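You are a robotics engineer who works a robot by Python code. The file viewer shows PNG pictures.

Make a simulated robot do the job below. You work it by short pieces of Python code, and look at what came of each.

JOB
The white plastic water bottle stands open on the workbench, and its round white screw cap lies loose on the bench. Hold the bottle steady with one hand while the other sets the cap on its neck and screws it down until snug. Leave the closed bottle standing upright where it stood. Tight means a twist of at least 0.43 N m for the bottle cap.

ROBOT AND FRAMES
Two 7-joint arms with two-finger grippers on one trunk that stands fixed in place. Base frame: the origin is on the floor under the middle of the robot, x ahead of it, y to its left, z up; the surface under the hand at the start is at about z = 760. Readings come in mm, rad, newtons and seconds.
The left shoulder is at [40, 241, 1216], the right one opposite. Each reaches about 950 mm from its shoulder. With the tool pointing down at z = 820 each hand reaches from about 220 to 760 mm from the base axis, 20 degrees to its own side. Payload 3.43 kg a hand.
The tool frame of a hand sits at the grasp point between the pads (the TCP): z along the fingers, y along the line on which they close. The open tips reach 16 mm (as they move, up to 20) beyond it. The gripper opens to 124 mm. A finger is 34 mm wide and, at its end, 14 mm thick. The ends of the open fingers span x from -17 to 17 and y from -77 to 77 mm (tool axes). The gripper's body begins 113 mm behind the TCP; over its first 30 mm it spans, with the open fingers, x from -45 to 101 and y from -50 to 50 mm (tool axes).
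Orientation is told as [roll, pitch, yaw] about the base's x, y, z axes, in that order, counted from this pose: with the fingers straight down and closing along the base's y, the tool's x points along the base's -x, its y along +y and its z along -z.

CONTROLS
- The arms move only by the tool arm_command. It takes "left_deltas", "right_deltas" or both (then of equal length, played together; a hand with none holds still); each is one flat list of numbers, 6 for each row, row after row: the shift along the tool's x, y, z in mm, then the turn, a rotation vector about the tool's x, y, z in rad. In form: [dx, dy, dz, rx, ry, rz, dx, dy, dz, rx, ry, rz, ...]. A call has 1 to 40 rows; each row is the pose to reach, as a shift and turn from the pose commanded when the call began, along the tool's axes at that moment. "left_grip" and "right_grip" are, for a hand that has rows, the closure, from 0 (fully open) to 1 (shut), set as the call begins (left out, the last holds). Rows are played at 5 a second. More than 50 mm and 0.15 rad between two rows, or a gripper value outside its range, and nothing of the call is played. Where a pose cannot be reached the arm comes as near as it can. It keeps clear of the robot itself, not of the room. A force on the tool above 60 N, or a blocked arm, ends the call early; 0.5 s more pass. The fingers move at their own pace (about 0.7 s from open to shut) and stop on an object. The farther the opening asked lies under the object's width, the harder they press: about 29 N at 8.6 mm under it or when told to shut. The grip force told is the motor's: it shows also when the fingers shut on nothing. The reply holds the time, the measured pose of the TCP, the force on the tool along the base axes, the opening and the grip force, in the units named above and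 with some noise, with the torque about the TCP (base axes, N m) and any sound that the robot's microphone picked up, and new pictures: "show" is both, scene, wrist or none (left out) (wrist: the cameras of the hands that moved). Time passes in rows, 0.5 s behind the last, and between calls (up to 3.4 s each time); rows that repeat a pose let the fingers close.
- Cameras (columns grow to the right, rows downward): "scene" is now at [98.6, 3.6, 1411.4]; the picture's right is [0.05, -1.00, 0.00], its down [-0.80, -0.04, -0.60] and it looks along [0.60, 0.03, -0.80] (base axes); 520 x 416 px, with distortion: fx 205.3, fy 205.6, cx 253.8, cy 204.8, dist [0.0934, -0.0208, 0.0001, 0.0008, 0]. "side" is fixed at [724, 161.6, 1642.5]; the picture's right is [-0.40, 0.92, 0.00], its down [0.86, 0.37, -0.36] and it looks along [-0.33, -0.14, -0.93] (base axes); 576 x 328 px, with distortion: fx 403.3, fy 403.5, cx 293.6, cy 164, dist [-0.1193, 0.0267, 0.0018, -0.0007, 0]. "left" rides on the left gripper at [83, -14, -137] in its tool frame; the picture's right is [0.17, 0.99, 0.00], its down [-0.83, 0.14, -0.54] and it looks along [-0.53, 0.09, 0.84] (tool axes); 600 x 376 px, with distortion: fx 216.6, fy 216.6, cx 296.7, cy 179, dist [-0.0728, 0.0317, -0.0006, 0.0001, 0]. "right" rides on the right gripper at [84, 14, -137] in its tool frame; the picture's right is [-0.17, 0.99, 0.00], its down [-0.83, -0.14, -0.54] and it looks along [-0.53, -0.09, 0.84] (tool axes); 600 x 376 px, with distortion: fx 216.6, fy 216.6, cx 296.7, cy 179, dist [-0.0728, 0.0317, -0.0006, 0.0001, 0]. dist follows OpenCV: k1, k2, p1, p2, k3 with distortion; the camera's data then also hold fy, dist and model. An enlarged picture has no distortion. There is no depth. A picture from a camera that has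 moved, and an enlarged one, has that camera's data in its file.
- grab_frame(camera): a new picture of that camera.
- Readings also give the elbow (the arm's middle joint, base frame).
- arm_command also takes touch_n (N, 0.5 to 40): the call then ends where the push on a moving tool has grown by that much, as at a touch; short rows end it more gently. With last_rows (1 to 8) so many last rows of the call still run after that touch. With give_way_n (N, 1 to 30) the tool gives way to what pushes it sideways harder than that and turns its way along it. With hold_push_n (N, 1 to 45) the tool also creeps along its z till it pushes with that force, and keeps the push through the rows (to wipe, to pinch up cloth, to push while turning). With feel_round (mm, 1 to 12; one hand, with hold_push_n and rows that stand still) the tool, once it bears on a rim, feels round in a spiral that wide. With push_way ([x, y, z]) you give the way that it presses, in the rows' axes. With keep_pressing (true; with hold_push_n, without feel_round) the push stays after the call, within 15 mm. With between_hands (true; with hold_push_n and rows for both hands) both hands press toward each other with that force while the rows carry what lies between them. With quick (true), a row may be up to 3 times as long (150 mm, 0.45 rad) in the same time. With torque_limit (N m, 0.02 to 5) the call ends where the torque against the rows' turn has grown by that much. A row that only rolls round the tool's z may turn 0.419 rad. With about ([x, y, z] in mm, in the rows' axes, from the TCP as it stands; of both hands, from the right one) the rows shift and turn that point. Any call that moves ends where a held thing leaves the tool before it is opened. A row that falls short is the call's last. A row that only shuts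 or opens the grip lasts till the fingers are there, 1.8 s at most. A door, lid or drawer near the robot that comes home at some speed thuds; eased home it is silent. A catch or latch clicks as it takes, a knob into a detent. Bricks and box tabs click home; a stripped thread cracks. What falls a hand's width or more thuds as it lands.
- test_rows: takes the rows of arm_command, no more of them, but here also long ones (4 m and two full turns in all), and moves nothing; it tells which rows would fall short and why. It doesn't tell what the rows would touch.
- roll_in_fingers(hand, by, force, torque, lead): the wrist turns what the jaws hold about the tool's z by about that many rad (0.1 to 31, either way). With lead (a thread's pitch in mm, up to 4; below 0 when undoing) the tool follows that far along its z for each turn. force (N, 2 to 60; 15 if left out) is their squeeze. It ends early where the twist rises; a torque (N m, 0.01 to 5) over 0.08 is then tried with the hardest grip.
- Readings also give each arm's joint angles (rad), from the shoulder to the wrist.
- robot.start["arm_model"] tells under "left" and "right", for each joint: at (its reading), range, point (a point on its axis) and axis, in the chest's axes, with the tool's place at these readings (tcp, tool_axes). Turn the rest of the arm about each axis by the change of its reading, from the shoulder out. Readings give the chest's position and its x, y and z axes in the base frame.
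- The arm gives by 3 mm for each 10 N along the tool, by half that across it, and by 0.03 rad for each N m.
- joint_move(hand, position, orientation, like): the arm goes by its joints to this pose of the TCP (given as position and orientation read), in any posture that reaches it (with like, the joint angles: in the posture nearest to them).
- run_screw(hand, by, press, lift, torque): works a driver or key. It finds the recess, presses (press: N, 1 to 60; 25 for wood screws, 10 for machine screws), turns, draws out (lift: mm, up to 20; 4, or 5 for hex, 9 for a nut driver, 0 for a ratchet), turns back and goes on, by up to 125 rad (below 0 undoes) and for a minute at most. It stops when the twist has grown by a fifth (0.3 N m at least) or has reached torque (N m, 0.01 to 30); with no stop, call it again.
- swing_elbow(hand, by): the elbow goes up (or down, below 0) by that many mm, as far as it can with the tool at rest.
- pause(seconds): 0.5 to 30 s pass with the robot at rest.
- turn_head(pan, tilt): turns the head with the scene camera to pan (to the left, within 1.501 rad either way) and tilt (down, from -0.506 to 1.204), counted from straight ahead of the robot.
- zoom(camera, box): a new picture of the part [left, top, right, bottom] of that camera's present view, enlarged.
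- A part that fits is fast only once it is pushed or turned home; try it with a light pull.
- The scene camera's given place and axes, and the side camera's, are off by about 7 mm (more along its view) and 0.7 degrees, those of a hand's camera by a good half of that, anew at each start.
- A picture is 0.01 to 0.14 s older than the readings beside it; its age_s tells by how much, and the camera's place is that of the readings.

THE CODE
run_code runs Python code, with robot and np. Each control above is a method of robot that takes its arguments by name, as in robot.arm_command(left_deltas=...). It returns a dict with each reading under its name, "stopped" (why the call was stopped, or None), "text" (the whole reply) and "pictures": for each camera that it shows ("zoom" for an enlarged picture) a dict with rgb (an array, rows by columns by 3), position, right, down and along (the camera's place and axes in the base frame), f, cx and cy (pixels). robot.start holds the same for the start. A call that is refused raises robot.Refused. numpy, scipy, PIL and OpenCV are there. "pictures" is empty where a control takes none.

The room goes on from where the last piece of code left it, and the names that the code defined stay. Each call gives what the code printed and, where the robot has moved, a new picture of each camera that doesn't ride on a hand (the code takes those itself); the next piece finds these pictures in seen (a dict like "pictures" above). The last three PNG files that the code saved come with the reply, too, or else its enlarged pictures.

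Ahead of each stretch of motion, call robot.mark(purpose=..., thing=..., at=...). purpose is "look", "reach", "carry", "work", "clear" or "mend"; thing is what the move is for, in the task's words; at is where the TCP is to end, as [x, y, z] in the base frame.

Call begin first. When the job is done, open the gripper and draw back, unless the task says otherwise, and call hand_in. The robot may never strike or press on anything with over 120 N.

Request:
begin()

```text
The code runs in /workdir/runs/start0.
t: 0.0
left_position: [409.1, 272.9, 1053.2]
left_orientation: [-0.001, 0.001, 0.183]
left_force: [-0.4, -0.2, 0.4]
left_torque: [0.0, 0.03, 0.0]
left_opening: 124.1
left_gripper_force: 0.1
left_joint angles: [1.597, 1.087, -1.344, 2.182, -2.194, 2.206, -2.625]
left_elbow: [238.4, 550.5, 1226.6]
right_position: [562.2, -161.3, 1052.8]
right_orientation: [0.001, 0.001, 0.182]
right_force: [0.0, -0.9, 0.3]
right_torque: [-0.04, -0.01, 0.02]
right_opening: 123.7
right_gripper_force: 0.1
right_joint angles: [1.698, 0.6, -1.529, 1.59, 2.379, -2.073, 1.518]
right_elbow: [356.4, -423.1, 1257.5]
chest position: [0.2, -0.1, 1214.7]
chest axes: [[1.0, 0.0, 0.0], [0.0, 1.0, 0.0], [0.0, 0.0, 1.0]]
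head pan, tilt: [0.045, 0.93]
at 0 s; pictures: scene, side
```

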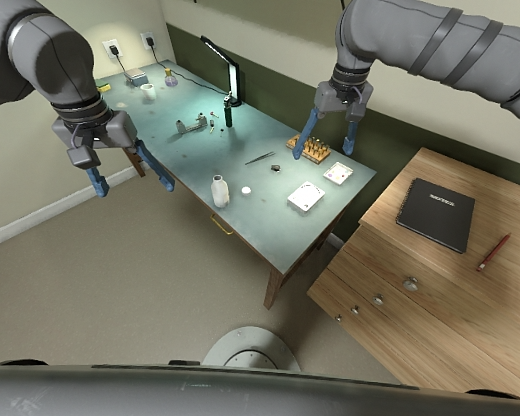

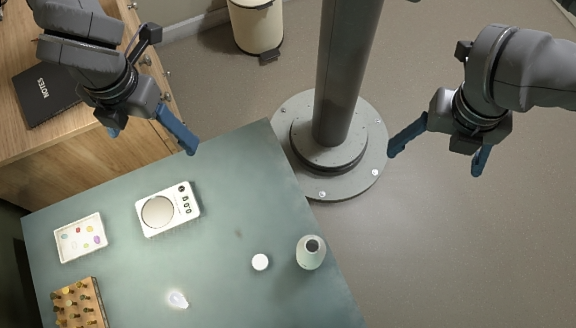

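```python
from PIL import Image
import json
print(robot.start.keys())
for k,v in robot.start['pictures'].items():
    print(k,{a:b for a,b in v.items() if a!='rgb'})
print(robot.start['arm_model'])
z1=robot.zoom(camera='scene',box=[195,160,275,224])
z2=robot.zoom(camera='side',box=[240,220,340,284])
Z1=z1['pictures']['zoom'];Z2=z2['pictures']['zoom']
for Z in (Z1,Z2): print({a:b for a,b in Z.items() if a!='rgb'},Z['rgb'].shape)
Image.fromarray(Z1['rgb']).save('z1.png');Image.fromarray(Z2['rgb']).save('z2.png')
```

```text
dict_keys(['stopped', 'text', 't', 'left_position', 'left_orientation', 'left_force', 'left_torque', 'left_opening', 'left_gripper_force', 'left_joint angles', 'left_elbow', 'right_position', 'right_orientation', 'right_force', 'right_torque', 'right_opening', 'right_gripper_force', 'right_joint angles', 'right_elbow', 'chest position', 'chest axes', 'head pan, tilt', 'pictures', 'arm_model'])
scene {'position': array([  98.6,    3.6, 1411.4]), 'right': array([ 0.0461, -0.9989,  0.    ]), 'down': array([-0.8012, -0.037 , -0.5972]), 'along': array([ 0.5966,  0.0275, -0.8021]), 'f': 205.3, 'cx': 253.8, 'cy': 204.8, 'fy': 205.6, 'dist': array([ 0.0934, -0.0208,  0.0001,  0.0008,  0.    ]), 'model': 'radial', 'age_s': 0.043}
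right {'position': array([ 479. , -163.1, 1189.4]), 'right': array([-1.560e-02,  9.999e-01,  4.000e-04]), 'down': array([0.8419, 0.0128, 0.5394]), 'along': array([ 0.5394,  0.0087, -0.8421]), 'f': 216.6, 'cx': 296.7, 'cy': 179.0, 'fy': 216.6, 'dist': array([-0.0728,  0.0317, -0.0006,  0.0001,  0.    ]), 'model': 'radial', 'age_s': 0.034}
left {'position': array([ 328.4,  245.1, 1190.4]), 'right': array([-3.423e-01,  9.396e-01,  8.000e-04]), 'down': array([0.7922, 0.2882, 0.5379]), 'along': array([ 0.5052,  0.1848, -0.843 ]), 'f': 216.6, 'cx': 296.7, 'cy': 179.0, 'fy': 216.6, 'dist': array([-0.0728,  0.0317, -0.0006,  0.0001,  0.    ]), 'model': 'radial', 'age_s': 0.031}
side {'position': array([ 724. ,  161.6, 1642.5]), 'right': array([-0.3997,  0.9166,  0.    ]), 'down': array([ 0.8552,  0.3729, -0.3599]), 'along': array([-0.3299, -0.1439, -0.933 ]), 'f': 403.3, 'cx': 293.6, 'cy': 164.0, 'fy': 403.5, 'dist': array([-0.1193,  0.0267,  0.0018, -0.0007,  0.    ]), 'model': 'radial', 'age_s': 0.044}
{'left': {'at': [1.59733, 1.08682, -1.34338, 2.18219, -2.19423, 2.20679, -2.62567], 'range': [[-1.15192, 2.96706], [-0.40143, 2.56563], [-2.56563, 2.56563], [0.03491, 2.51327], [-2.86234, 2.86234], [-2.86234, 2.86234], [-3.00197, 3.00197]], 'point': [[40.0, 168.3, 0.0], [40.0, 241.2, 0.0], [91.1, 338.5, 1.4], [237.1, 551.3, 12.3], [310.6, 472.2, 37.9], [408.7, 273.2, 82.3], [408.7, 273.1, 27.3]], 'axis': [[0.0, -1.0, 0.0], [-0.0266, 0.0, 0.9996], [-0.4652, -0.8851, -0.0124], [0.2254, -0.1049, -0.9686], [-0.4339, 0.8794, -0.1962], [0.2823, 0.8194, 0.4989], [0.0005, 0.0014, 1.0]], 'slides': [False, False, False, False, False, False, False], 'tcp': [408.6, 272.9, -162.7], 'tool_axes': [[-0.9831, -0.1831, 0.0008], [-0.1831, 0.9831, -0.0013], [-0.0005, -0.0014, -1.0]]}, 'right': {'at':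 [1.69751, 0.60109, -1.52821, 1.59052, 2.37958, -2.07328, 1.51844], 'range': [[-1.15192, 2.96706], [-0.40143, 2.56563], [-2.56563, 2.56563], [0.03491, 2.51327], [-2.86234, 2.86234], [-2.86234, 2.86234], [-3.00197, 3.00197]], 'point': [[40.0, -168.4, 0.0], [40.0, -241.3, 0.0], [129.9, -303.4, 11.5], [357.0, -422.6, 41.7], [440.3, -350.9, 56.9], [562.2, -162.0, 82.2], [562.2, -162.0, 27.2]], 'axis': [[0.0, -1.0, 0.0], [0.1264, 0.0, -0.992], [0.8181, -0.5655, 0.1043], [-0.1502, -0.0351, 0.988], [0.5388, 0.835, 0.1115], [0.8591, 0.1113, -0.4995], [0.0007, 0.0003, -1.0]], 'slides': [False, False, False, False, False, False, False], 'tcp': [562.3, -161.9, -162.8], 'tool_axes': [[-0.9836, -0.1802, -0.0008], [-0.1802, 0.9836, 0.0001], [0.0007, 0.0003, -1.0]]}}
{'position': array([  98.6,    3.6, 1411.4]), 'right': array([ 0.0461, -0.9989,  0.    ]), 'down': array([-0.8012, -0.037 , -0.5972]), 'along': array([ 0.5966,  0.0275, -0.8021]), 'f': 1341.3, 'cx': 381.6, 'cy': 291.4, 'age_s': 0.043} (417, 520, 3)
{'position': array([ 724. ,  161.6, 1642.5]), 'right': array([-0.3997,  0.9166,  0.    ]), 'down': array([ 0.8552,  0.3729, -0.3599]), 'along': array([-0.3299, -0.1439, -0.933 ]), 'f': 2018.1, 'cx': 305.8, 'cy': -280.4, 'age_s': 0.044} (326, 576, 3)
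at 0 s; pictures: z1.png, z2.png
```

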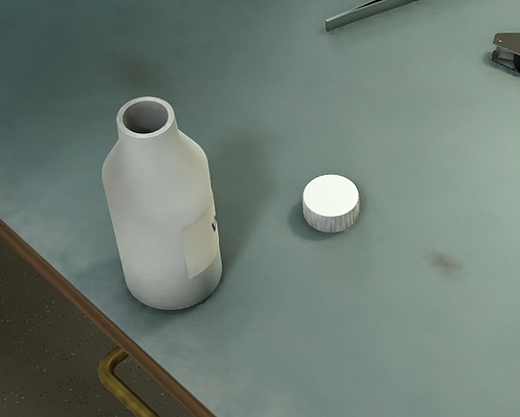

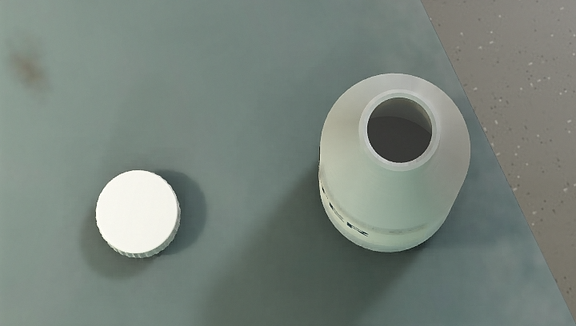

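```python
import cv2
from scipy.spatial.transform import Rotation as Rot
def ray(P,u,v):
    if 'dist' in P:
        K=np.array([[P['f'],0,P['cx']],[0,P.get('fy',P['f']),P['cy']],[0,0,1]])
        x,y=cv2.undistortPoints(np.array([[[u,v]]],float),K,np.array(P['dist']))[0,0]
    else:
        x,y=(u-P['cx'])/P['f'],(v-P['cy'])/P['f']
    d=np.array(P['along'])+x*np.array(P['right'])+y*np.array(P['down'])
    return np.array(P['position'],float),d/np.linalg.norm(d)
def proj(P,X):
    X=np.atleast_2d(X)-np.array(P['position'])
    c=np.stack([X@np.array(P['right']),X@np.array(P['down']),X@np.array(P['along'])],1)
    K=np.array([[P['f'],0,P['cx']],[0,P.get('fy',P['f']),P['cy']],[0,0,1]])
    return cv2.projectPoints(c,np.zeros(3),np.zeros(3),K,np.array(P.get('dist',np.zeros(5)),float))[0][:,0]
def tri(rs):
    A=np.zeros((3,3));b=np.zeros(3)
    for o,d in rs:
        M=np.eye(3)-np.outer(d,d);A+=M;b+=M@o
    X=np.linalg.solve(A,b)
    return X,[round(float(np.linalg.norm(np.cross(X-o,d))),1) for o,d in rs]
def onz(r,z):
    o,d=r;return o+d*(z-o[2])/d[2]
print('neck',tri([ray(Z1,146,117),ray(Z2,399,130)]))
print('cap',tri([ray(Z1,331,195),ray(Z2,137,211)]))
for c in ('left','right'):
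    p=robot.grab_frame(camera=c)['pictures'][c]
    Image.fromarray(p['rgb']).resize((1200,752),Image.LANCZOS).save(c+'.png')
```

```text
neck (array([593.18806041, 147.03032835, 895.33784218]), [4.7, 4.7])
cap (array([647.89284547,  55.92203828, 773.99667076]), [4.8, 4.8])
at 0 s; pictures: left.png, right.png
```

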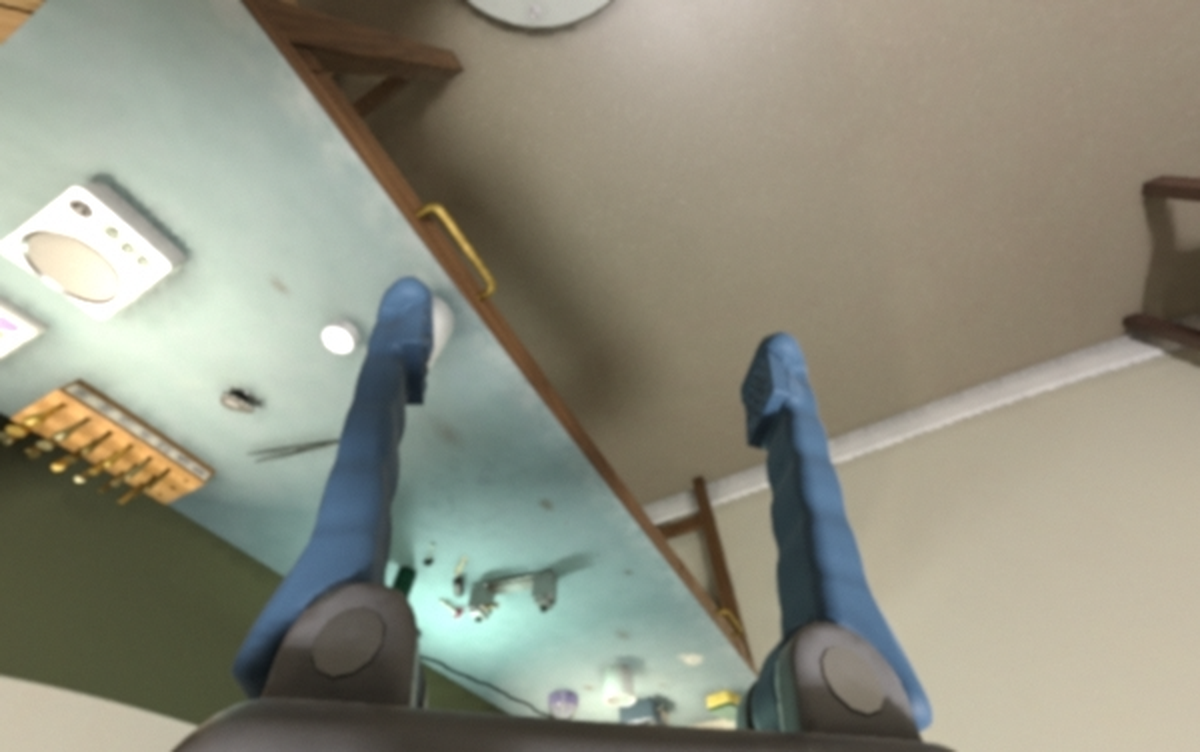

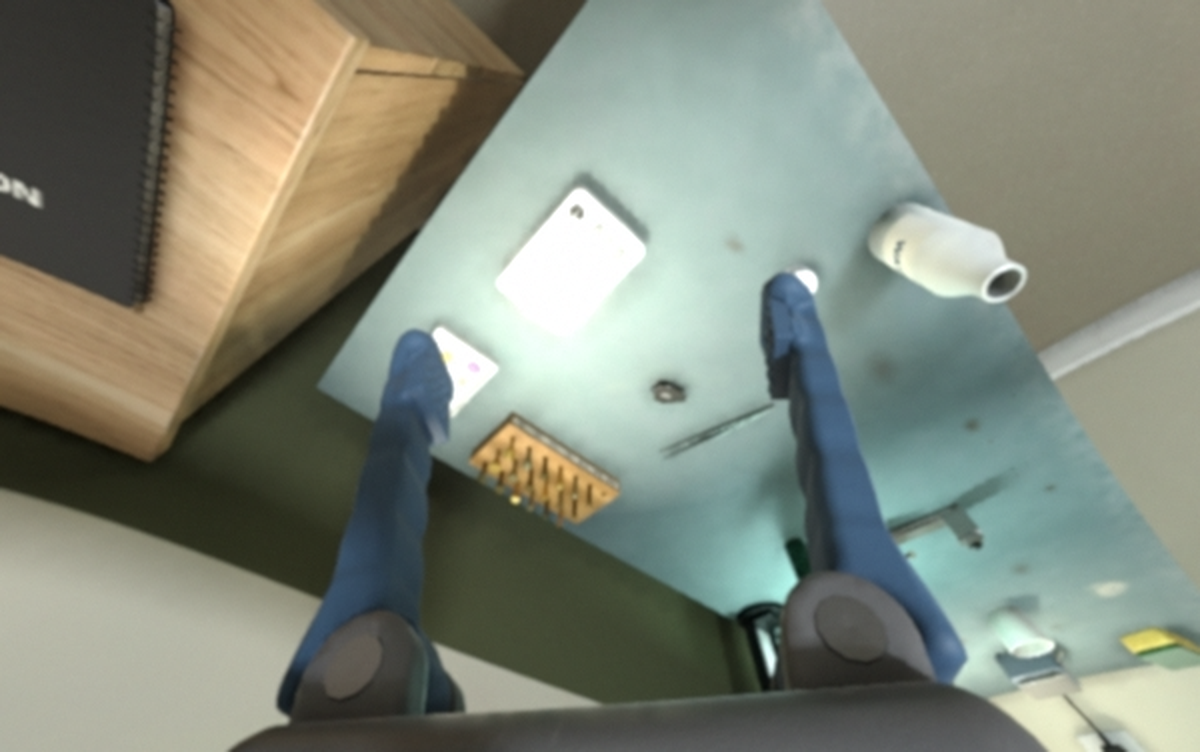

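```python
Z3=robot.zoom(camera='right',box=[380,85,530,179])['pictures']['zoom']
Z4=robot.zoom(camera='left',box=[140,125,250,194])['pictures']['zoom']
for Z in (Z3,Z4): print({a:b for a,b in Z.items() if a!='rgb'},Z['rgb'].shape)
def sv(P,name,s=2):
    im=Image.fromarray(P['rgb']);im.resize((im.width*s,im.height*s),Image.LANCZOS).save(name)
sv(Z3,'z3.png');sv(Z4,'z4.png');sv(Z1,'z1.png')
```

```text
{'position': array([ 479. , -163.1, 1189.4]), 'right': array([-1.560e-02,  9.999e-01,  4.000e-04]), 'down': array([0.8419, 0.0128, 0.5394]), 'along': array([ 0.5394,  0.0087, -0.8421]), 'f': 816.7, 'cx': -317.3, 'cy': 371.7, 'age_s': 0.034} (377, 600, 3)
{'position': array([ 328.4,  245.1, 1190.4]), 'right': array([-3.423e-01,  9.396e-01,  8.000e-04]), 'down': array([0.7922, 0.2882, 0.5379]), 'along': array([ 0.5052,  0.1848, -0.843 ]), 'f': 1128.4, 'cx': 844.0, 'cy': 293.0, 'age_s': 0.031} (377, 600, 3)
at 0 s; pictures: z3.png, z4.png, z1.png
```

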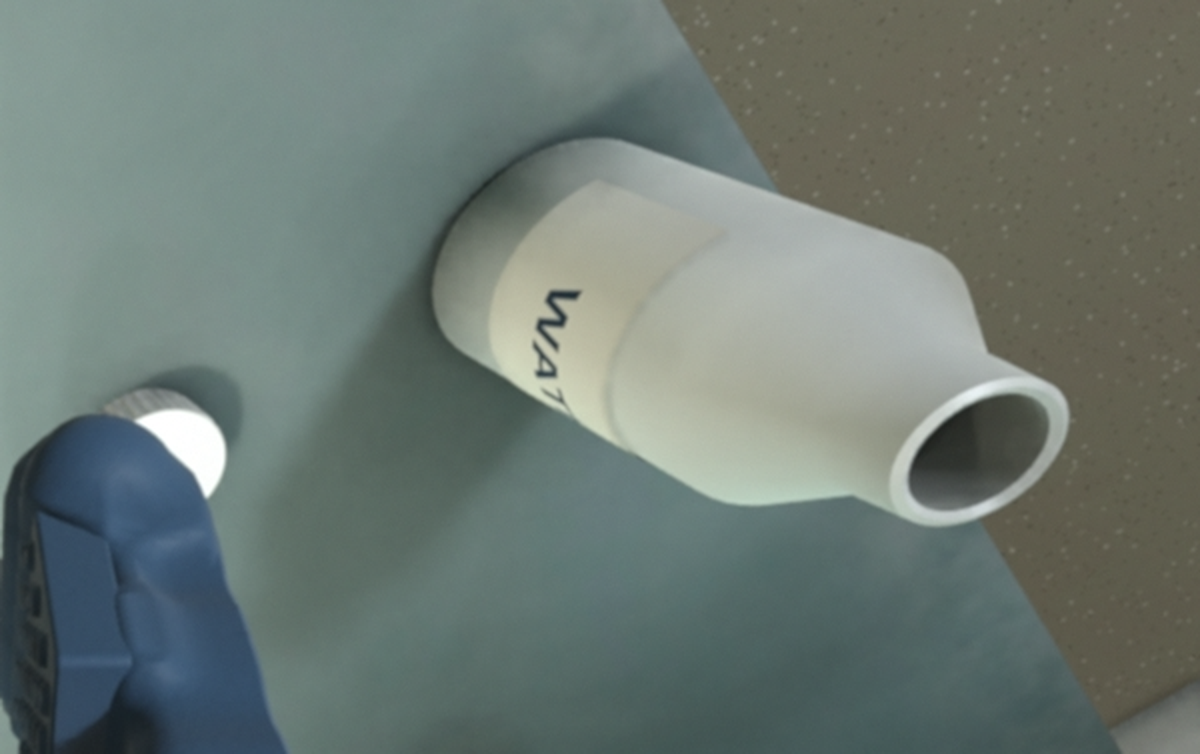

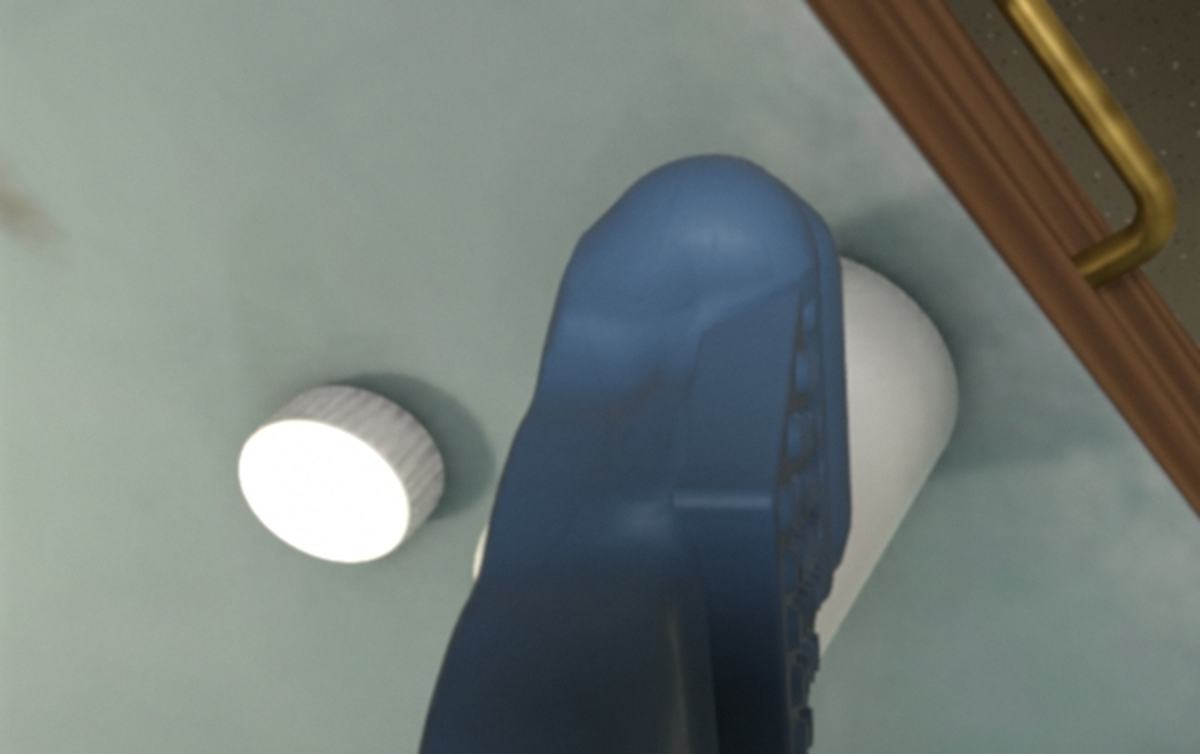

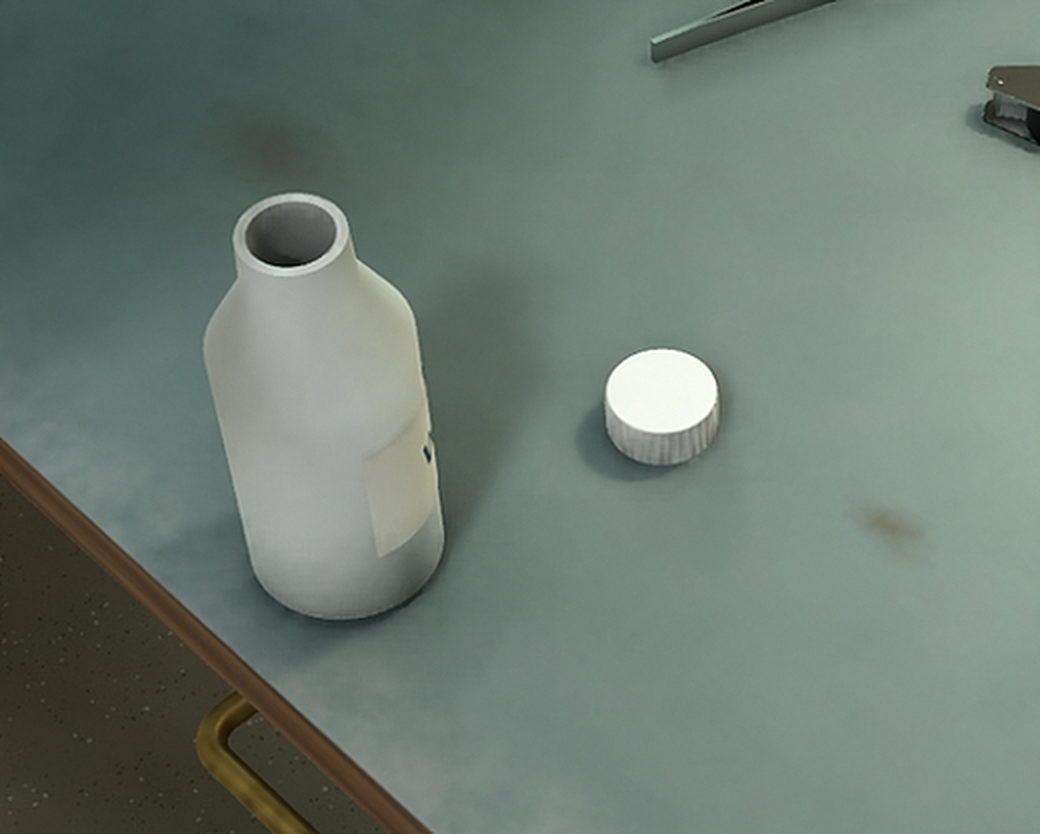

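```python
rn=[ray(Z1,145.5,117),ray(Z2,399,130),ray(Z3,489.5,225.5)]
rc=[ray(Z1,331,195),ray(Z2,137,211),ray(Z4,162,245)]
print(tri(rn),tri(rc))
print(tri([rn[0],rn[2]]),tri([rn[1],rn[2]]))
print(tri([rc[0],rc[2]]),tri([rc[1],rc[2]]))
for z in (770,775,780): print(z,[onz(r,z).round(1) for r in rc])
# sizes
def wid(P,a,b,z): return np.linalg.norm(onz(ray(P,*a),z)-onz(ray(P,*b),z))
print('cap d',wid(Z2,(96,211),(178,211),775),wid(Z1,(303,195),(359,195),775))
print('neck d',wid(Z2,(359,130),(439,130),897),wid(Z1,(116.5,117),(175,117),897), 'inner',wid(Z2,(367,130),(432,130),897))
print('body d',wid(Z2,(320,150),(470,150),860),wid(Z1,(102,172),(209,165),860))
def circ(c,r,n=60):
    t=np.linspace(0,2*np.pi,n);return np.array(c)+np.stack([r*np.cos(t),r*np.sin(t),0*t],1)
def overlay(P,curves,name,s=2):
    im=cv2.resize(P['rgb'],None,fx=s,fy=s,interpolation=cv2.INTER_CUBIC).copy()
    for C in curves:
        p=(proj(P,C)+.5)*s-.5
        cv2.polylines(im,[(p*16).round().astype(np.int32)],False,(255,0,0),1,cv2.LINE_AA,4)
    Image.fromarray(im).save(name)
n=onz(rn[0],897);c=onz(rc[0],777)
overlay(Z1,[circ(n,15),circ(n-[0,0,15],15),circ(n-[0,0,45],29.5),circ(n-[0,0,137],29.5),circ(c,17.5),circ(c-[0,0,15],17.5)],'o1.png')
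n=onz(rn[2],897);print(n)
overlay(Z3,[circ(n,15),circ(n-[0,0,15],15),circ(n-[0,0,45],29.5),circ(n-[0,0,137],29.5)],'o3.png')
c=onz(rc[2],777)
overlay(Z4,[circ(c,17.5),circ(c-[0,0,15],17.5)],'o4.png')
```

```text
(array([594.01723509, 147.18020148, 895.9889261 ]), [5.1, 4.7, 1.6]) (array([648.69444357,  56.3865504 , 776.78131154]), [5.4, 4.8, 2.9])
(array([597.75409233, 153.70537439, 889.92421139]), [0.5, 0.5]) (array([594.6555695 , 142.93929077, 900.16428067]), [0.7, 0.7])
(array([644.52035159,  59.74552468, 781.28290275]), [3.4, 3.4]) (array([650.31407804,  54.3612494 , 778.45354718]), [2.8, 2.8])
770 [array([649.8,  60.9, 770. ]), array([648.6,  50.7, 770. ]), array([657.6,  53.3, 770. ])]
775 [array([645.5,  60.5, 775. ]), array([649. ,  51.3, 775. ]), array([653.7,  55.5, 775. ])]
780 [array([641.2,  60. , 780. ]), array([649.4,  51.9, 780. ]), array([649.8,  57.8, 780. ])]
cap d 34.534419501374614 34.99710895664275
neck d 29.369531512455847 30.967517231940043 inner 23.862744353870408
body d 57.5967836839836 58.56150186040463
[595.32804745 146.72791552 897.        ]
at 0 s; pictures: o1.png, o3.png, o4.png
```

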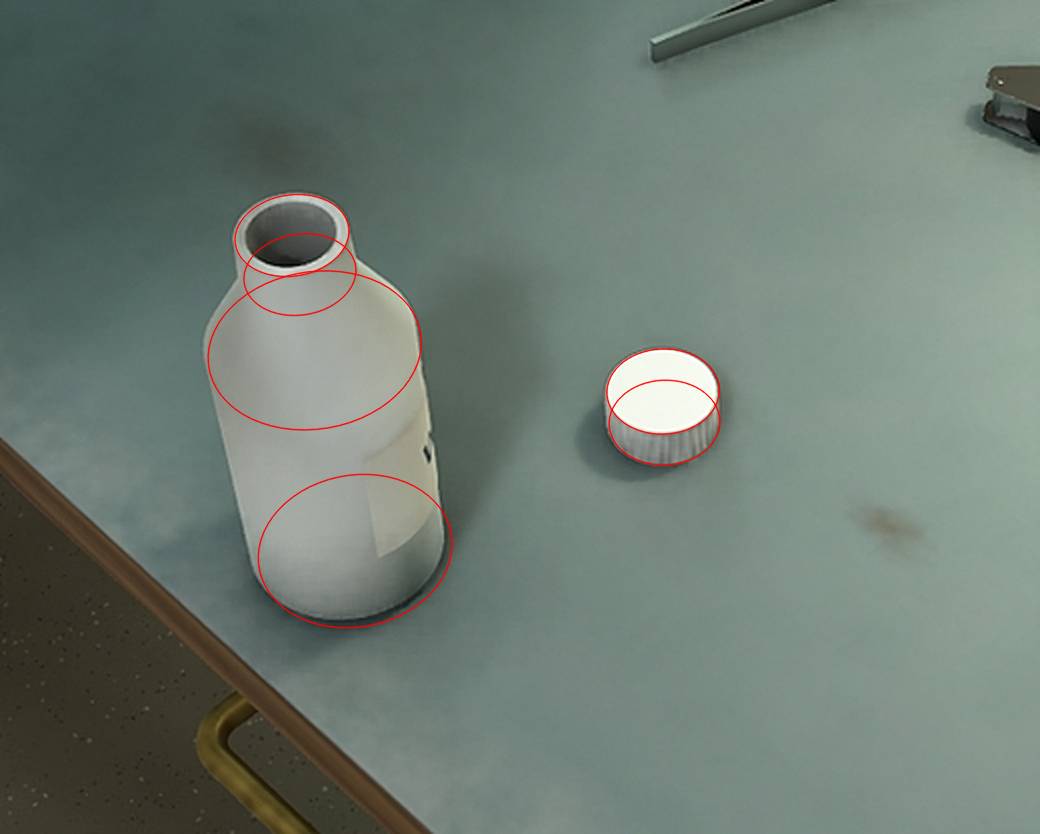

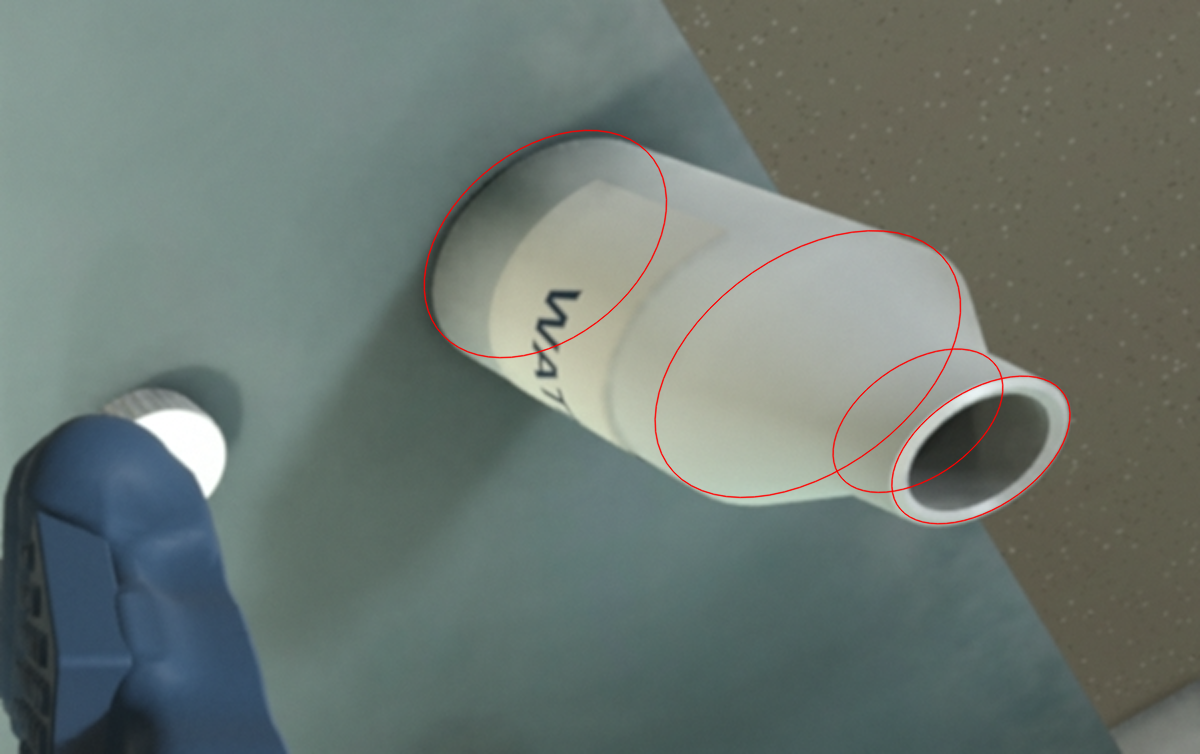

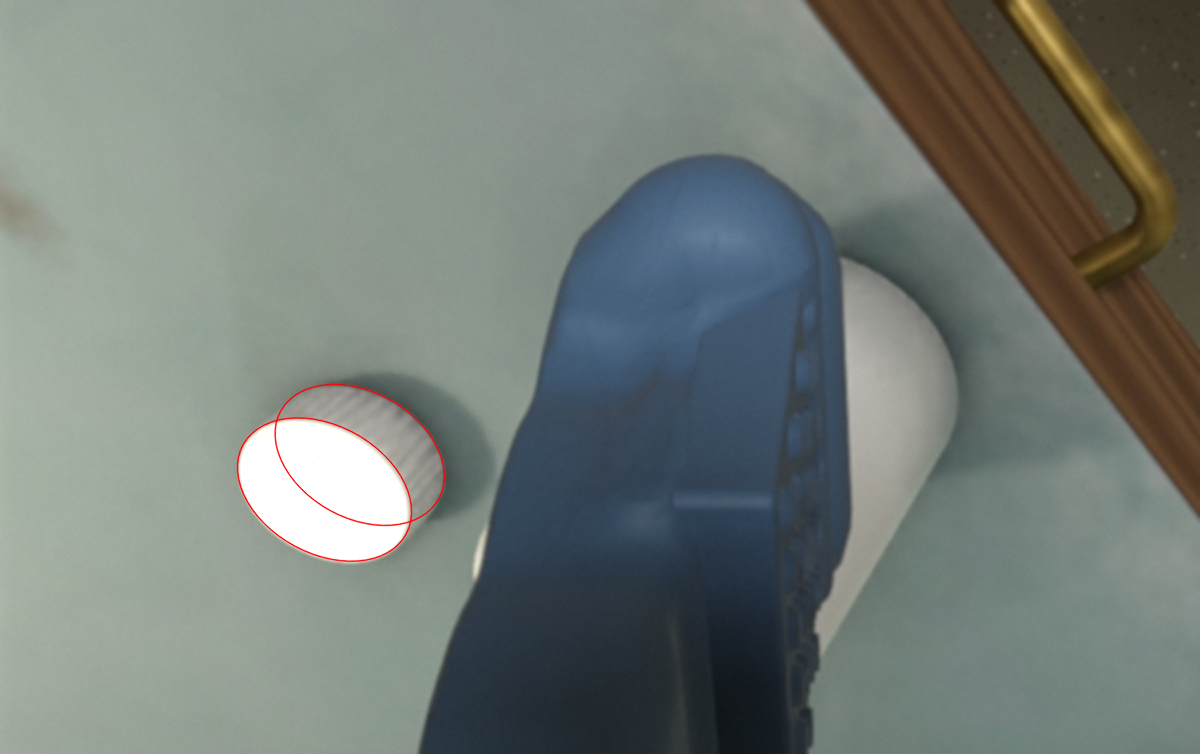

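```python
S=robot.start['pictures']
for uv in [(267,118),(310,212),(365,325)]: print('edge',onz(ray(S['side'],*uv),760).round())
for uv in [(190,181),(201,217),(145,238),(177,299)]: print('scale/obj',onz(ray(S['side'],*uv),775).round())
R0=np.diag([-1.,1,-1])
def Rof(o): return Rot.from_euler('xyz',o).as_matrix()@R0
def oof(R): return Rot.from_matrix(R@R0.T).as_euler('xyz')
cmd={h:(np.array(robot.start[h+'_position'],float),Rof(robot.start[h+'_orientation'])) for h in('left','right')}
def rows_from(h,poses):
    p0,Rc=cmd[h];out=[]
    for p,R in poses:
        out+=list(Rc.T@(np.array(p)-p0))+list(Rot.from_matrix(Rc.T@R).as_rotvec())
    return [float(x) for x in out]
def line(a,b,n):
    rv=Rot.from_matrix(a[1].T@b[1]).as_rotvec()
    return [(a[0]+(np.array(b[0])-a[0])*t,a[1]@Rot.from_rotvec(rv*t).as_matrix()) for t in np.arange(1,n+1)/n]
def side_R(az,tilt): return Rof([0,-np.radians(90-tilt),np.radians(az)])
print(side_R(20,30).round(2))
r=robot.test_rows(right_deltas=rows_from('right',line(cmd['right'],([649,56,782],Rof([0,0,.5])),10)));print('A cap',r)
r=robot.test_rows(left_deltas=rows_from('left',line(cmd['left'],([649,56,782],Rof([0,0,1.5])),12)));print('B cap',r['text'])
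for az in (-10,0,15,30):
    r=robot.test_rows(right_deltas=rows_from('right',line(cmd['right'],([595,147,815],side_R(az,28)),12)));print('B bottle',az,r['text'])
```

```text
edge [327. -83. 760.]
edge [503. 105. 760.]
edge [680. 304. 760.]
scale/obj [ 550. -173.  775.]
scale/obj [ 614. -110.  775.]
scale/obj [ 706. -201.  775.]
scale/obj [790. -74. 775.]
[[-0.47 -0.34  0.81]
 [-0.17  0.94  0.3 ]
 [-0.87  0.   -0.5 ]]
A cap {'stopped': None, 'text': 'every row is in reach', 'every row is in reach': '', 'pictures': {}}
B cap every row is in reach
B bottle -10 every row is in reach
B bottle 0 every row is in reach
B bottle 15 every row is in reach
B bottle 30 every row is in reach
at 0 s; pictures: scene, side
```

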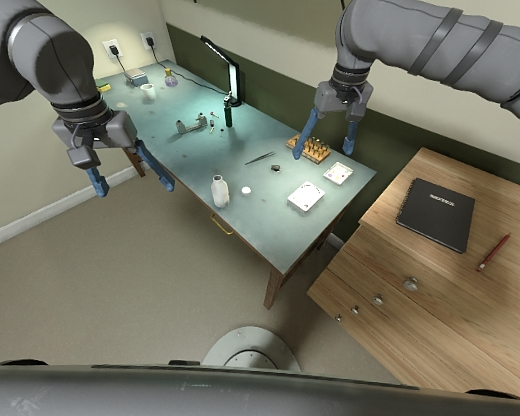

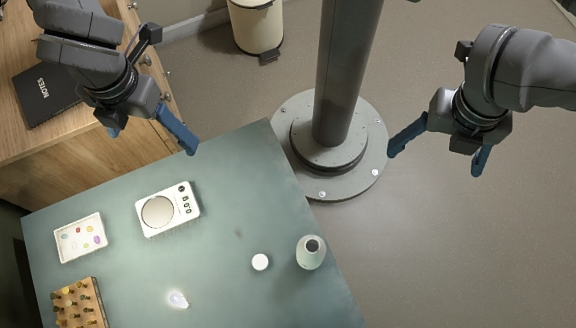

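```python
AM=robot.start['arm_model'];CH=np.array(robot.start['chest position'])
def fk(h,q):
    m=AM[h];R=np.eye(3);t=np.zeros(3);pts=[];axs=[]
    for i in range(7):
        a=np.array(m['axis'][i]);a=a/np.linalg.norm(a);p=np.array(m['point'][i])
        pts.append(R@p+t+CH);axs.append(R@a)
        Ri=Rot.from_rotvec(a*(q[i]-m['at'][i])).as_matrix()
        t=t+R@(p-Ri@p);R=R@Ri
    return R@np.array(m['tcp'])+t+CH,R@np.array(m['tool_axes']).T,np.array(pts),np.array(axs)
def ik(h,q,poses):
    q=np.array(q,float)
    for p,R in poses:
        for it in range(60):
            P,Rr,pts,axs=fk(h,q)
            e=np.r_[(np.array(p)-P)/300,Rot.from_matrix(R@Rr.T).as_rotvec()]
            if np.linalg.norm(e)<1e-5:break
            J=np.vstack([np.cross(axs,P-pts).T/300,axs.T])
            q+=J.T@np.linalg.solve(J@J.T+1e-3*np.eye(6),e)*.7
    return q,np.linalg.norm(e)
Q={h:np.array(robot.start[h+'_joint angles']) for h in cmd}
def tr(h,seq,q=None,a=None):
    q=Q[h] if q is None else q;a=a or cmd[h]
    for b in seq:
        b=(np.array(b[0],float),b[1]);q,e=ik(h,q,line(a,b,30));a=b
        pts=fk(h,q)[2]
        print(h,b[0],q.round(2),round(e,4),'elb',pts[3].round(),'wr',pts[5].round())
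print('A');tr('right',[([649,56,782],Rof([0,0,.6])),([595,147,905],Rof([0,0,.6])),([595,147,905],Rof([0,0,2.6]))])
tr('left',[([595,147,815],side_R(-40,25))])
print('B');tr('left',[([649,56,782],Rof([0,0,.6])),([595,147,905],Rof([0,0,.6]))])
tr('right',[([595,147,815],side_R(10,28))])
for x in (660,670,680,690):
    print(x,robot.test_rows(right_deltas=rows_from('right',line(cmd['right'],([x,56,780],Rof([0,0,.6])),10)))['text'])
print(robot.test_rows(left_deltas=rows_from('left',line(cmd['left'],([595,147,815],side_R(-40,25)),12)))['text'])
```

```text
A
right [649.  56. 782.] [ 1.26 -0.35 -1.45  0.18  1.76 -1.58  0.41] 0.0038 elb [ 358.  -86. 1116.] wr [ 648.   55. 1027.]
right [595. 147. 905.] [ 1.5  -0.75 -1.35 -0.32  1.85 -1.72  0.38] 0.0 elb [ 286.   32. 1203.] wr [ 595.  147. 1150.]
right [595. 147. 905.] [ 1.49 -0.76 -1.4  -0.32  1.9  -1.73 -1.62] 0.0 elb [ 285.   32. 1199.] wr [ 595.  147. 1150.]
left [595. 147. 815.] [ 0.67  0.91 -1.24  1.78 -3.01  0.26 -2.38] 0.0 elb [ 202.  513. 1028.] wr [425. 290. 919.]
B
left [649.  56. 782.] [ 1.2   0.11 -1.4   0.84 -2.45  1.71 -2.34] 0.0 elb [ 385.  252. 1087.] wr [ 649.   56. 1027.]
left [595. 147. 905.] [ 1.34  0.51 -1.4   1.44 -2.42  1.96 -2.27] 0.0 elb [ 368.  392. 1145.] wr [ 595.  147. 1150.]
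right [595. 147. 815.] [ 1.07 -0.01 -1.82  1.44  0.42 -1.55  2.2 ] 0.0 elb [ 358. -207. 1033.] wr [382. 109. 930.]
660 right hand would fall short: row 10 (row 10: the arm is stretched; short by 16.0 mm and 0.017 rad; no clear posture reaches the last pose from here; it does with the tool turned by [0.297, -0.436, 0.0] rad about the base axes)
670 right hand would fall short: row 10 (row 10: the arm is stretched; short by 28.0 mm and 0.035 rad; no clear posture reaches the last pose from here; it does with the tool turned by [0.297, -0.436, 0.0] rad about the base axes)
680 right hand would fall short: row 9, 10 (row 9: the arm is stretched; short by 3.0 mm and 0.0 rad; no clear posture reaches the last pose from here; it does with the tool turned by [0.297, -0.436, 0.0] rad about the base axes)
690 right hand would fall short: row 9, 10 (row 9: the arm is stretched; short by 14.0 mm and 0.017 rad; no clear posture reaches the last pose from here; it does with the tool turned by [0.297, -0.436, 0.0] rad about the base axes)
every row is in reach
at 0 s; pictures: scene, side
```

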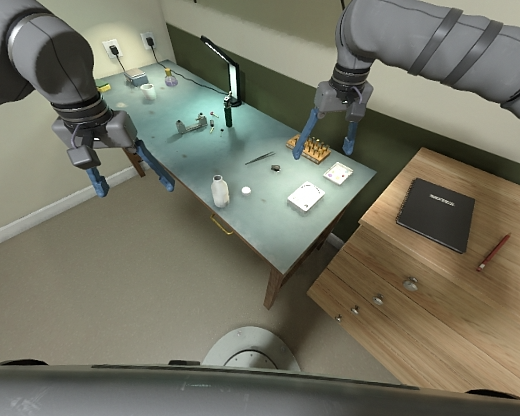

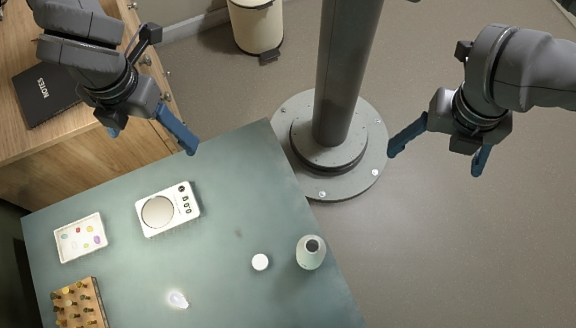

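```python
def bez(P,t):
    P=[np.array(p,float) for p in P]
    while len(P)>1:P=[a+(b-a)*t for a,b in zip(P,P[1:])]
    return P[0]
def ease(t,a=.2):
    t=np.clip(t,0,1);v=1/(1-a)
    return v*t*t/(2*a) if t<a else (1-v*(1-t)**2/(2*a) if t>1-a else v*(t-a/2))
def slerp(Ra,Rb,t): return Ra@Rot.from_rotvec(Rot.from_matrix(Ra.T@Rb).as_rotvec()*t).as_matrix()
def spheres(h,q,op):
    P,R,pts,_=fk(h,q);L=[]
    for s in(-1,1):
        for z,y,r in[(0,op/2+5,16),(-30,op/2+8,17),(-60,op/2+10,18),(-90,max(op/2+8,45),22)]:L.append((P+R@[0,s*y,z],r))
    for v,r in[((0,0,-150),58),((80,0,-140),35),((0,0,-200),50)]:L.append((P+R@v,r))
    for t in np.linspace(0,1,8):L.append((pts[5]+(pts[3]-pts[5])*t,55+10*t))
    return np.array([l[0] for l in L]),np.array([l[1] for l in L])
def check(PL,PR,opl,opr):
    ql,qr=Q['left'],Q['right']
    for i,(a,b) in enumerate(zip(PL,PR)):
        ql,_=ik('left',ql,[a]);qr,_=ik('right',qr,[b])
        A,ra=spheres('left',ql,opl);B,rb=spheres('right',qr,opr)
        d=(np.linalg.norm(A[:,None]-B[None],axis=2)-ra[:,None]-rb[None]).min()
        C=np.array([[595,147,z] for z in(780,800,820,840,855,885)]);rc_=np.array([30,30,30,30,30,18])
        f=lambda A,ra:(np.linalg.norm(A[:,None]-C[None],axis=2)-ra[:,None]-rc_[None]).min()
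        print(i,a[0].round(),b[0].round(),'arms %.0f L-bottle %.0f R-bottle %.0f'%(d,f(A,ra),f(B,rb)))
    print(ql.round(2),qr.round(2))
N=22
RG=side_R(6,30);G=np.array([595,147,823.])
PR=[];PL=[]
for i in range(1,N+1):
    t=i/N
    PR.append((bez([cmd['right'][0],[480,-70,980],G-150*RG[:,2],G-6*RG[:,2]],ease(t,.25)),slerp(cmd['right'][1],RG,ease(t/.75))))
    PL.append((bez([cmd['left'][0],[620,280,1053],[680,30,1060],[649,56,822]],ease(t,.25)),Rof([0,0,.183+(2.2-.183)*ease(t/.9)])))
check(PL,PR,60,124)
print(robot.test_rows(left_deltas=rows_from('left',PL),right_deltas=rows_from('right',PR))['text'])
```

```text
0 [ 413.  273. 1053.] [ 561. -160. 1052.] arms 300 L-bottle 226 R-bottle 263
1 [ 423.  273. 1053.] [ 557. -155. 1048.] arms 290 L-bottle 218 R-bottle 257
2 [ 439.  272. 1053.] [ 550. -147. 1042.] arms 274 L-bottle 206 R-bottle 248
3 [ 461.  269. 1053.] [ 542. -135. 1033.] arms 255 L-bottle 191 R-bottle 235
4 [ 488.  263. 1053.] [ 532. -118. 1022.] arms 235 L-bottle 174 R-bottle 218
5 [ 517.  251. 1052.] [ 522.  -97. 1009.] arms 196 L-bottle 158 R-bottle 198
6 [ 543.  236. 1050.] [513. -74. 995.] arms 163 L-bottle 146 R-bottle 176
7 [ 567.  219. 1047.] [507. -50. 981.] arms 144 L-bottle 136 R-bottle 155
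8 [ 587.  199. 1042.] [502. -26. 967.] arms 135 L-bottle 129 R-bottle 135
9 [ 605.  179. 1036.] [499.  -2. 953.] arms 137 L-bottle 124 R-bottle 115
10 [ 620.  157. 1027.] [499.  22. 939.] arms 119 L-bottle 109 R-bottle 97
11 [ 632.  136. 1015.] [500.  45. 925.] arms 110 L-bottle 96 R-bottle 82
12 [ 642.  116. 1001.] [505.  66. 911.] arms 111 L-bottle 86 R-bottle 68
13 [649.  98. 983.] [511.  86. 897.] arms 116 L-bottle 80 R-bottle 55
14 [654.  82. 961.] [520. 104. 883.] arms 94 L-bottle 76 R-bottle 44
15 [656.  69. 936.] [532. 119. 870.] arms 76 L-bottle 75 R-bottle 35
16 [656.  60. 907.] [546. 131. 856.] arms 59 L-bottle 75 R-bottle 29
17 [655.  55. 879.] [560. 139. 845.] arms 45 L-bottle 72 R-bottle 26
18 [653.  54. 856.] [572. 143. 837.] arms 33 L-bottle 67 R-bottle 23
19 [651.  55. 837.] [582. 145. 831.] arms 24 L-bottle 65 R-bottle 23
20 [650.  56. 826.] [588. 146. 827.] arms 20 L-bottle 63 R-bottle 22
21 [649.  56. 822.] [590. 146. 826.] arms 19 L-bottle 61 R-bottle 21
[ 1.14  0.11 -1.13  0.93 -2.78  1.95 -0.87] [ 1.26 -0.1  -2.    1.45  0.69 -1.64  2.42]
every row is in reach
at 0 s; pictures: scene, side
```

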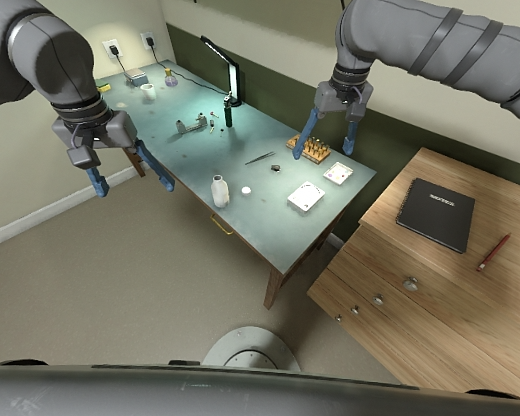

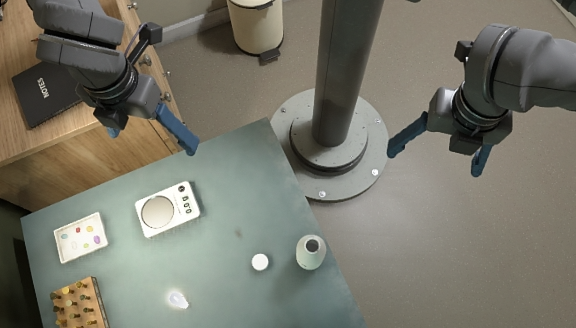

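```python
def upd(r):
    global last
    last=r
    for h in('left','right'):
        if h+'_joint angles' in r: Q[h]=np.array(r[h+'_joint angles'])
def meas(h,r=None):
    r=r or last;return np.array(r[h+'_position'],float),Rof(r[h+'_orientation'])
def go(L=None,R=None,**kw):
    if L:kw['left_deltas']=rows_from('left',L)
    if R:kw['right_deltas']=rows_from('right',R)
    r=robot.arm_command(**kw);upd(r)
    for h,P in(('left',L),('right',R)):
        if P: cmd[h]=meas(h) if r['stopped'] else (np.array(P[-1][0],float),P[-1][1])
    print(r['text']);return r
PR=[];PL=[]
for i in range(1,N+1):
    t=i/N
    PR.append((bez([cmd['right'][0],[470,-50,980],G-165*RG[:,2]+[0,10,0],G-25*RG[:,2]],ease(t,.25)),slerp(cmd['right'][1],RG,ease(t/.75))))
    PL.append((bez([cmd['left'][0],[620,280,1053],[680,30,1060],[649,56,825]],ease(t,.25)),Rof([0,0,.183+(2.2-.183)*ease(t/.9)])))
check(PL,PR,60,108)
robot.mark(purpose='reach',thing='water bottle and its cap',at=[float(x) for x in PR[-1][0]])
r=go(PL,PR,left_grip=.52,right_grip=.13,show='wrist')
WL1,WR1=r['pictures']['left'],r['pictures']['right'];r1=r
sv(WL1,'l.png');sv(WR1,'r.png')
```

```text
0 [ 413.  273. 1053.] [ 561. -159. 1052.] arms 307 L-bottle 226 R-bottle 268
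1 [ 423.  273. 1053.] [ 556. -154. 1048.] arms 296 L-bottle 218 R-bottle 263
2 [ 439.  272. 1053.] [ 549. -144. 1042.] arms 279 L-bottle 206 R-bottle 252
3 [ 461.  269. 1053.] [ 540. -130. 1034.] arms 258 L-bottle 191 R-bottle 238
4 [ 488.  263. 1053.] [ 529. -111. 1023.] arms 237 L-bottle 174 R-bottle 220
5 [ 517.  251. 1052.] [ 517.  -88. 1010.] arms 195 L-bottle 158 R-bottle 199
6 [ 543.  236. 1050.] [507. -64. 996.] arms 161 L-bottle 146 R-bottle 178
7 [ 567.  219. 1047.] [499. -39. 983.] arms 141 L-bottle 136 R-bottle 158
8 [ 587.  199. 1043.] [493. -15. 970.] arms 131 L-bottle 129 R-bottle 139
9 [ 605.  179. 1036.] [489.   9. 956.] arms 138 L-bottle 124 R-bottle 121
10 [ 620.  157. 1027.] [488.  32. 943.] arms 122 L-bottle 110 R-bottle 106
11 [ 632.  136. 1016.] [489.  54. 930.] arms 115 L-bottle 97 R-bottle 92
12 [ 642.  116. 1001.] [492.  75. 917.] arms 117 L-bottle 87 R-bottle 80
13 [649.  98. 984.] [498.  93. 903.] arms 116 L-bottle 80 R-bottle 68
14 [654.  82. 963.] [507. 110. 890.] arms 99 L-bottle 77 R-bottle 57
15 [656.  69. 938.] [518. 123. 877.] arms 85 L-bottle 76 R-bottle 47
16 [656.  60. 909.] [531. 134. 865.] arms 72 L-bottle 75 R-bottle 38
17 [655.  55. 882.] [545. 140. 854.] arms 60 L-bottle 72 R-bottle 30
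18 [653.  54. 858.] [557. 143. 846.] arms 49 L-bottle 67 R-bottle 25
19 [651.  55. 840.] [566. 144. 840.] arms 40 L-bottle 65 R-bottle 20
20 [650.  56. 829.] [571. 145. 837.] arms 36 L-bottle 63 R-bottle 18
21 [649.  56. 825.] [573. 145. 836.] arms 34 L-bottle 62 R-bottle 17
[ 1.15  0.11 -1.13  0.93 -2.78  1.96 -0.87] [ 1.29 -0.1  -2.02  1.52  0.74 -1.7   2.49]
t: 4.9
left_position: [648.8, 55.8, 822.9]
left_orientation: [-0.004, -0.001, 2.202]
left_force: [0.0, 0.0, -0.5]
left_torque: [-0.01, 0.03, 0.0]
left_opening: 59.2
left_gripper_force: 0.1
left_joint angles: [1.25, 0.145, -1.379, 0.93, -2.478, 1.805, -0.738]
left_elbow: [389.3, 262.9, 1104.8]
right_position: [572.6, 144.2, 835.8]
right_orientation: [-0.002, -1.05, 0.105]
right_force: [0.4, 0.8, 0.5]
right_torque: [0.02, 0.03, 0.02]
right_opening: 107.9
right_gripper_force: 0.1
right_joint angles: [1.286, -0.096, -2.021, 1.517, 0.738, -1.707, 2.489]
right_elbow: [382.0, -177.8, 1103.8]
left joints allow a turn about the tool's z of: [2.443, -3.84]
right joints allow a turn about the tool's z of: [1.571, -5.76]
chest position: [0.2, -0.1, 1214.7]
chest axes: [[1.0, 0.0, 0.0], [0.0, 1.0, 0.0], [0.0, 0.0, 1.0]]
head pan, tilt: [0.045, 0.93]
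at 5 s; pictures: scene, side, l.png, r.png
```

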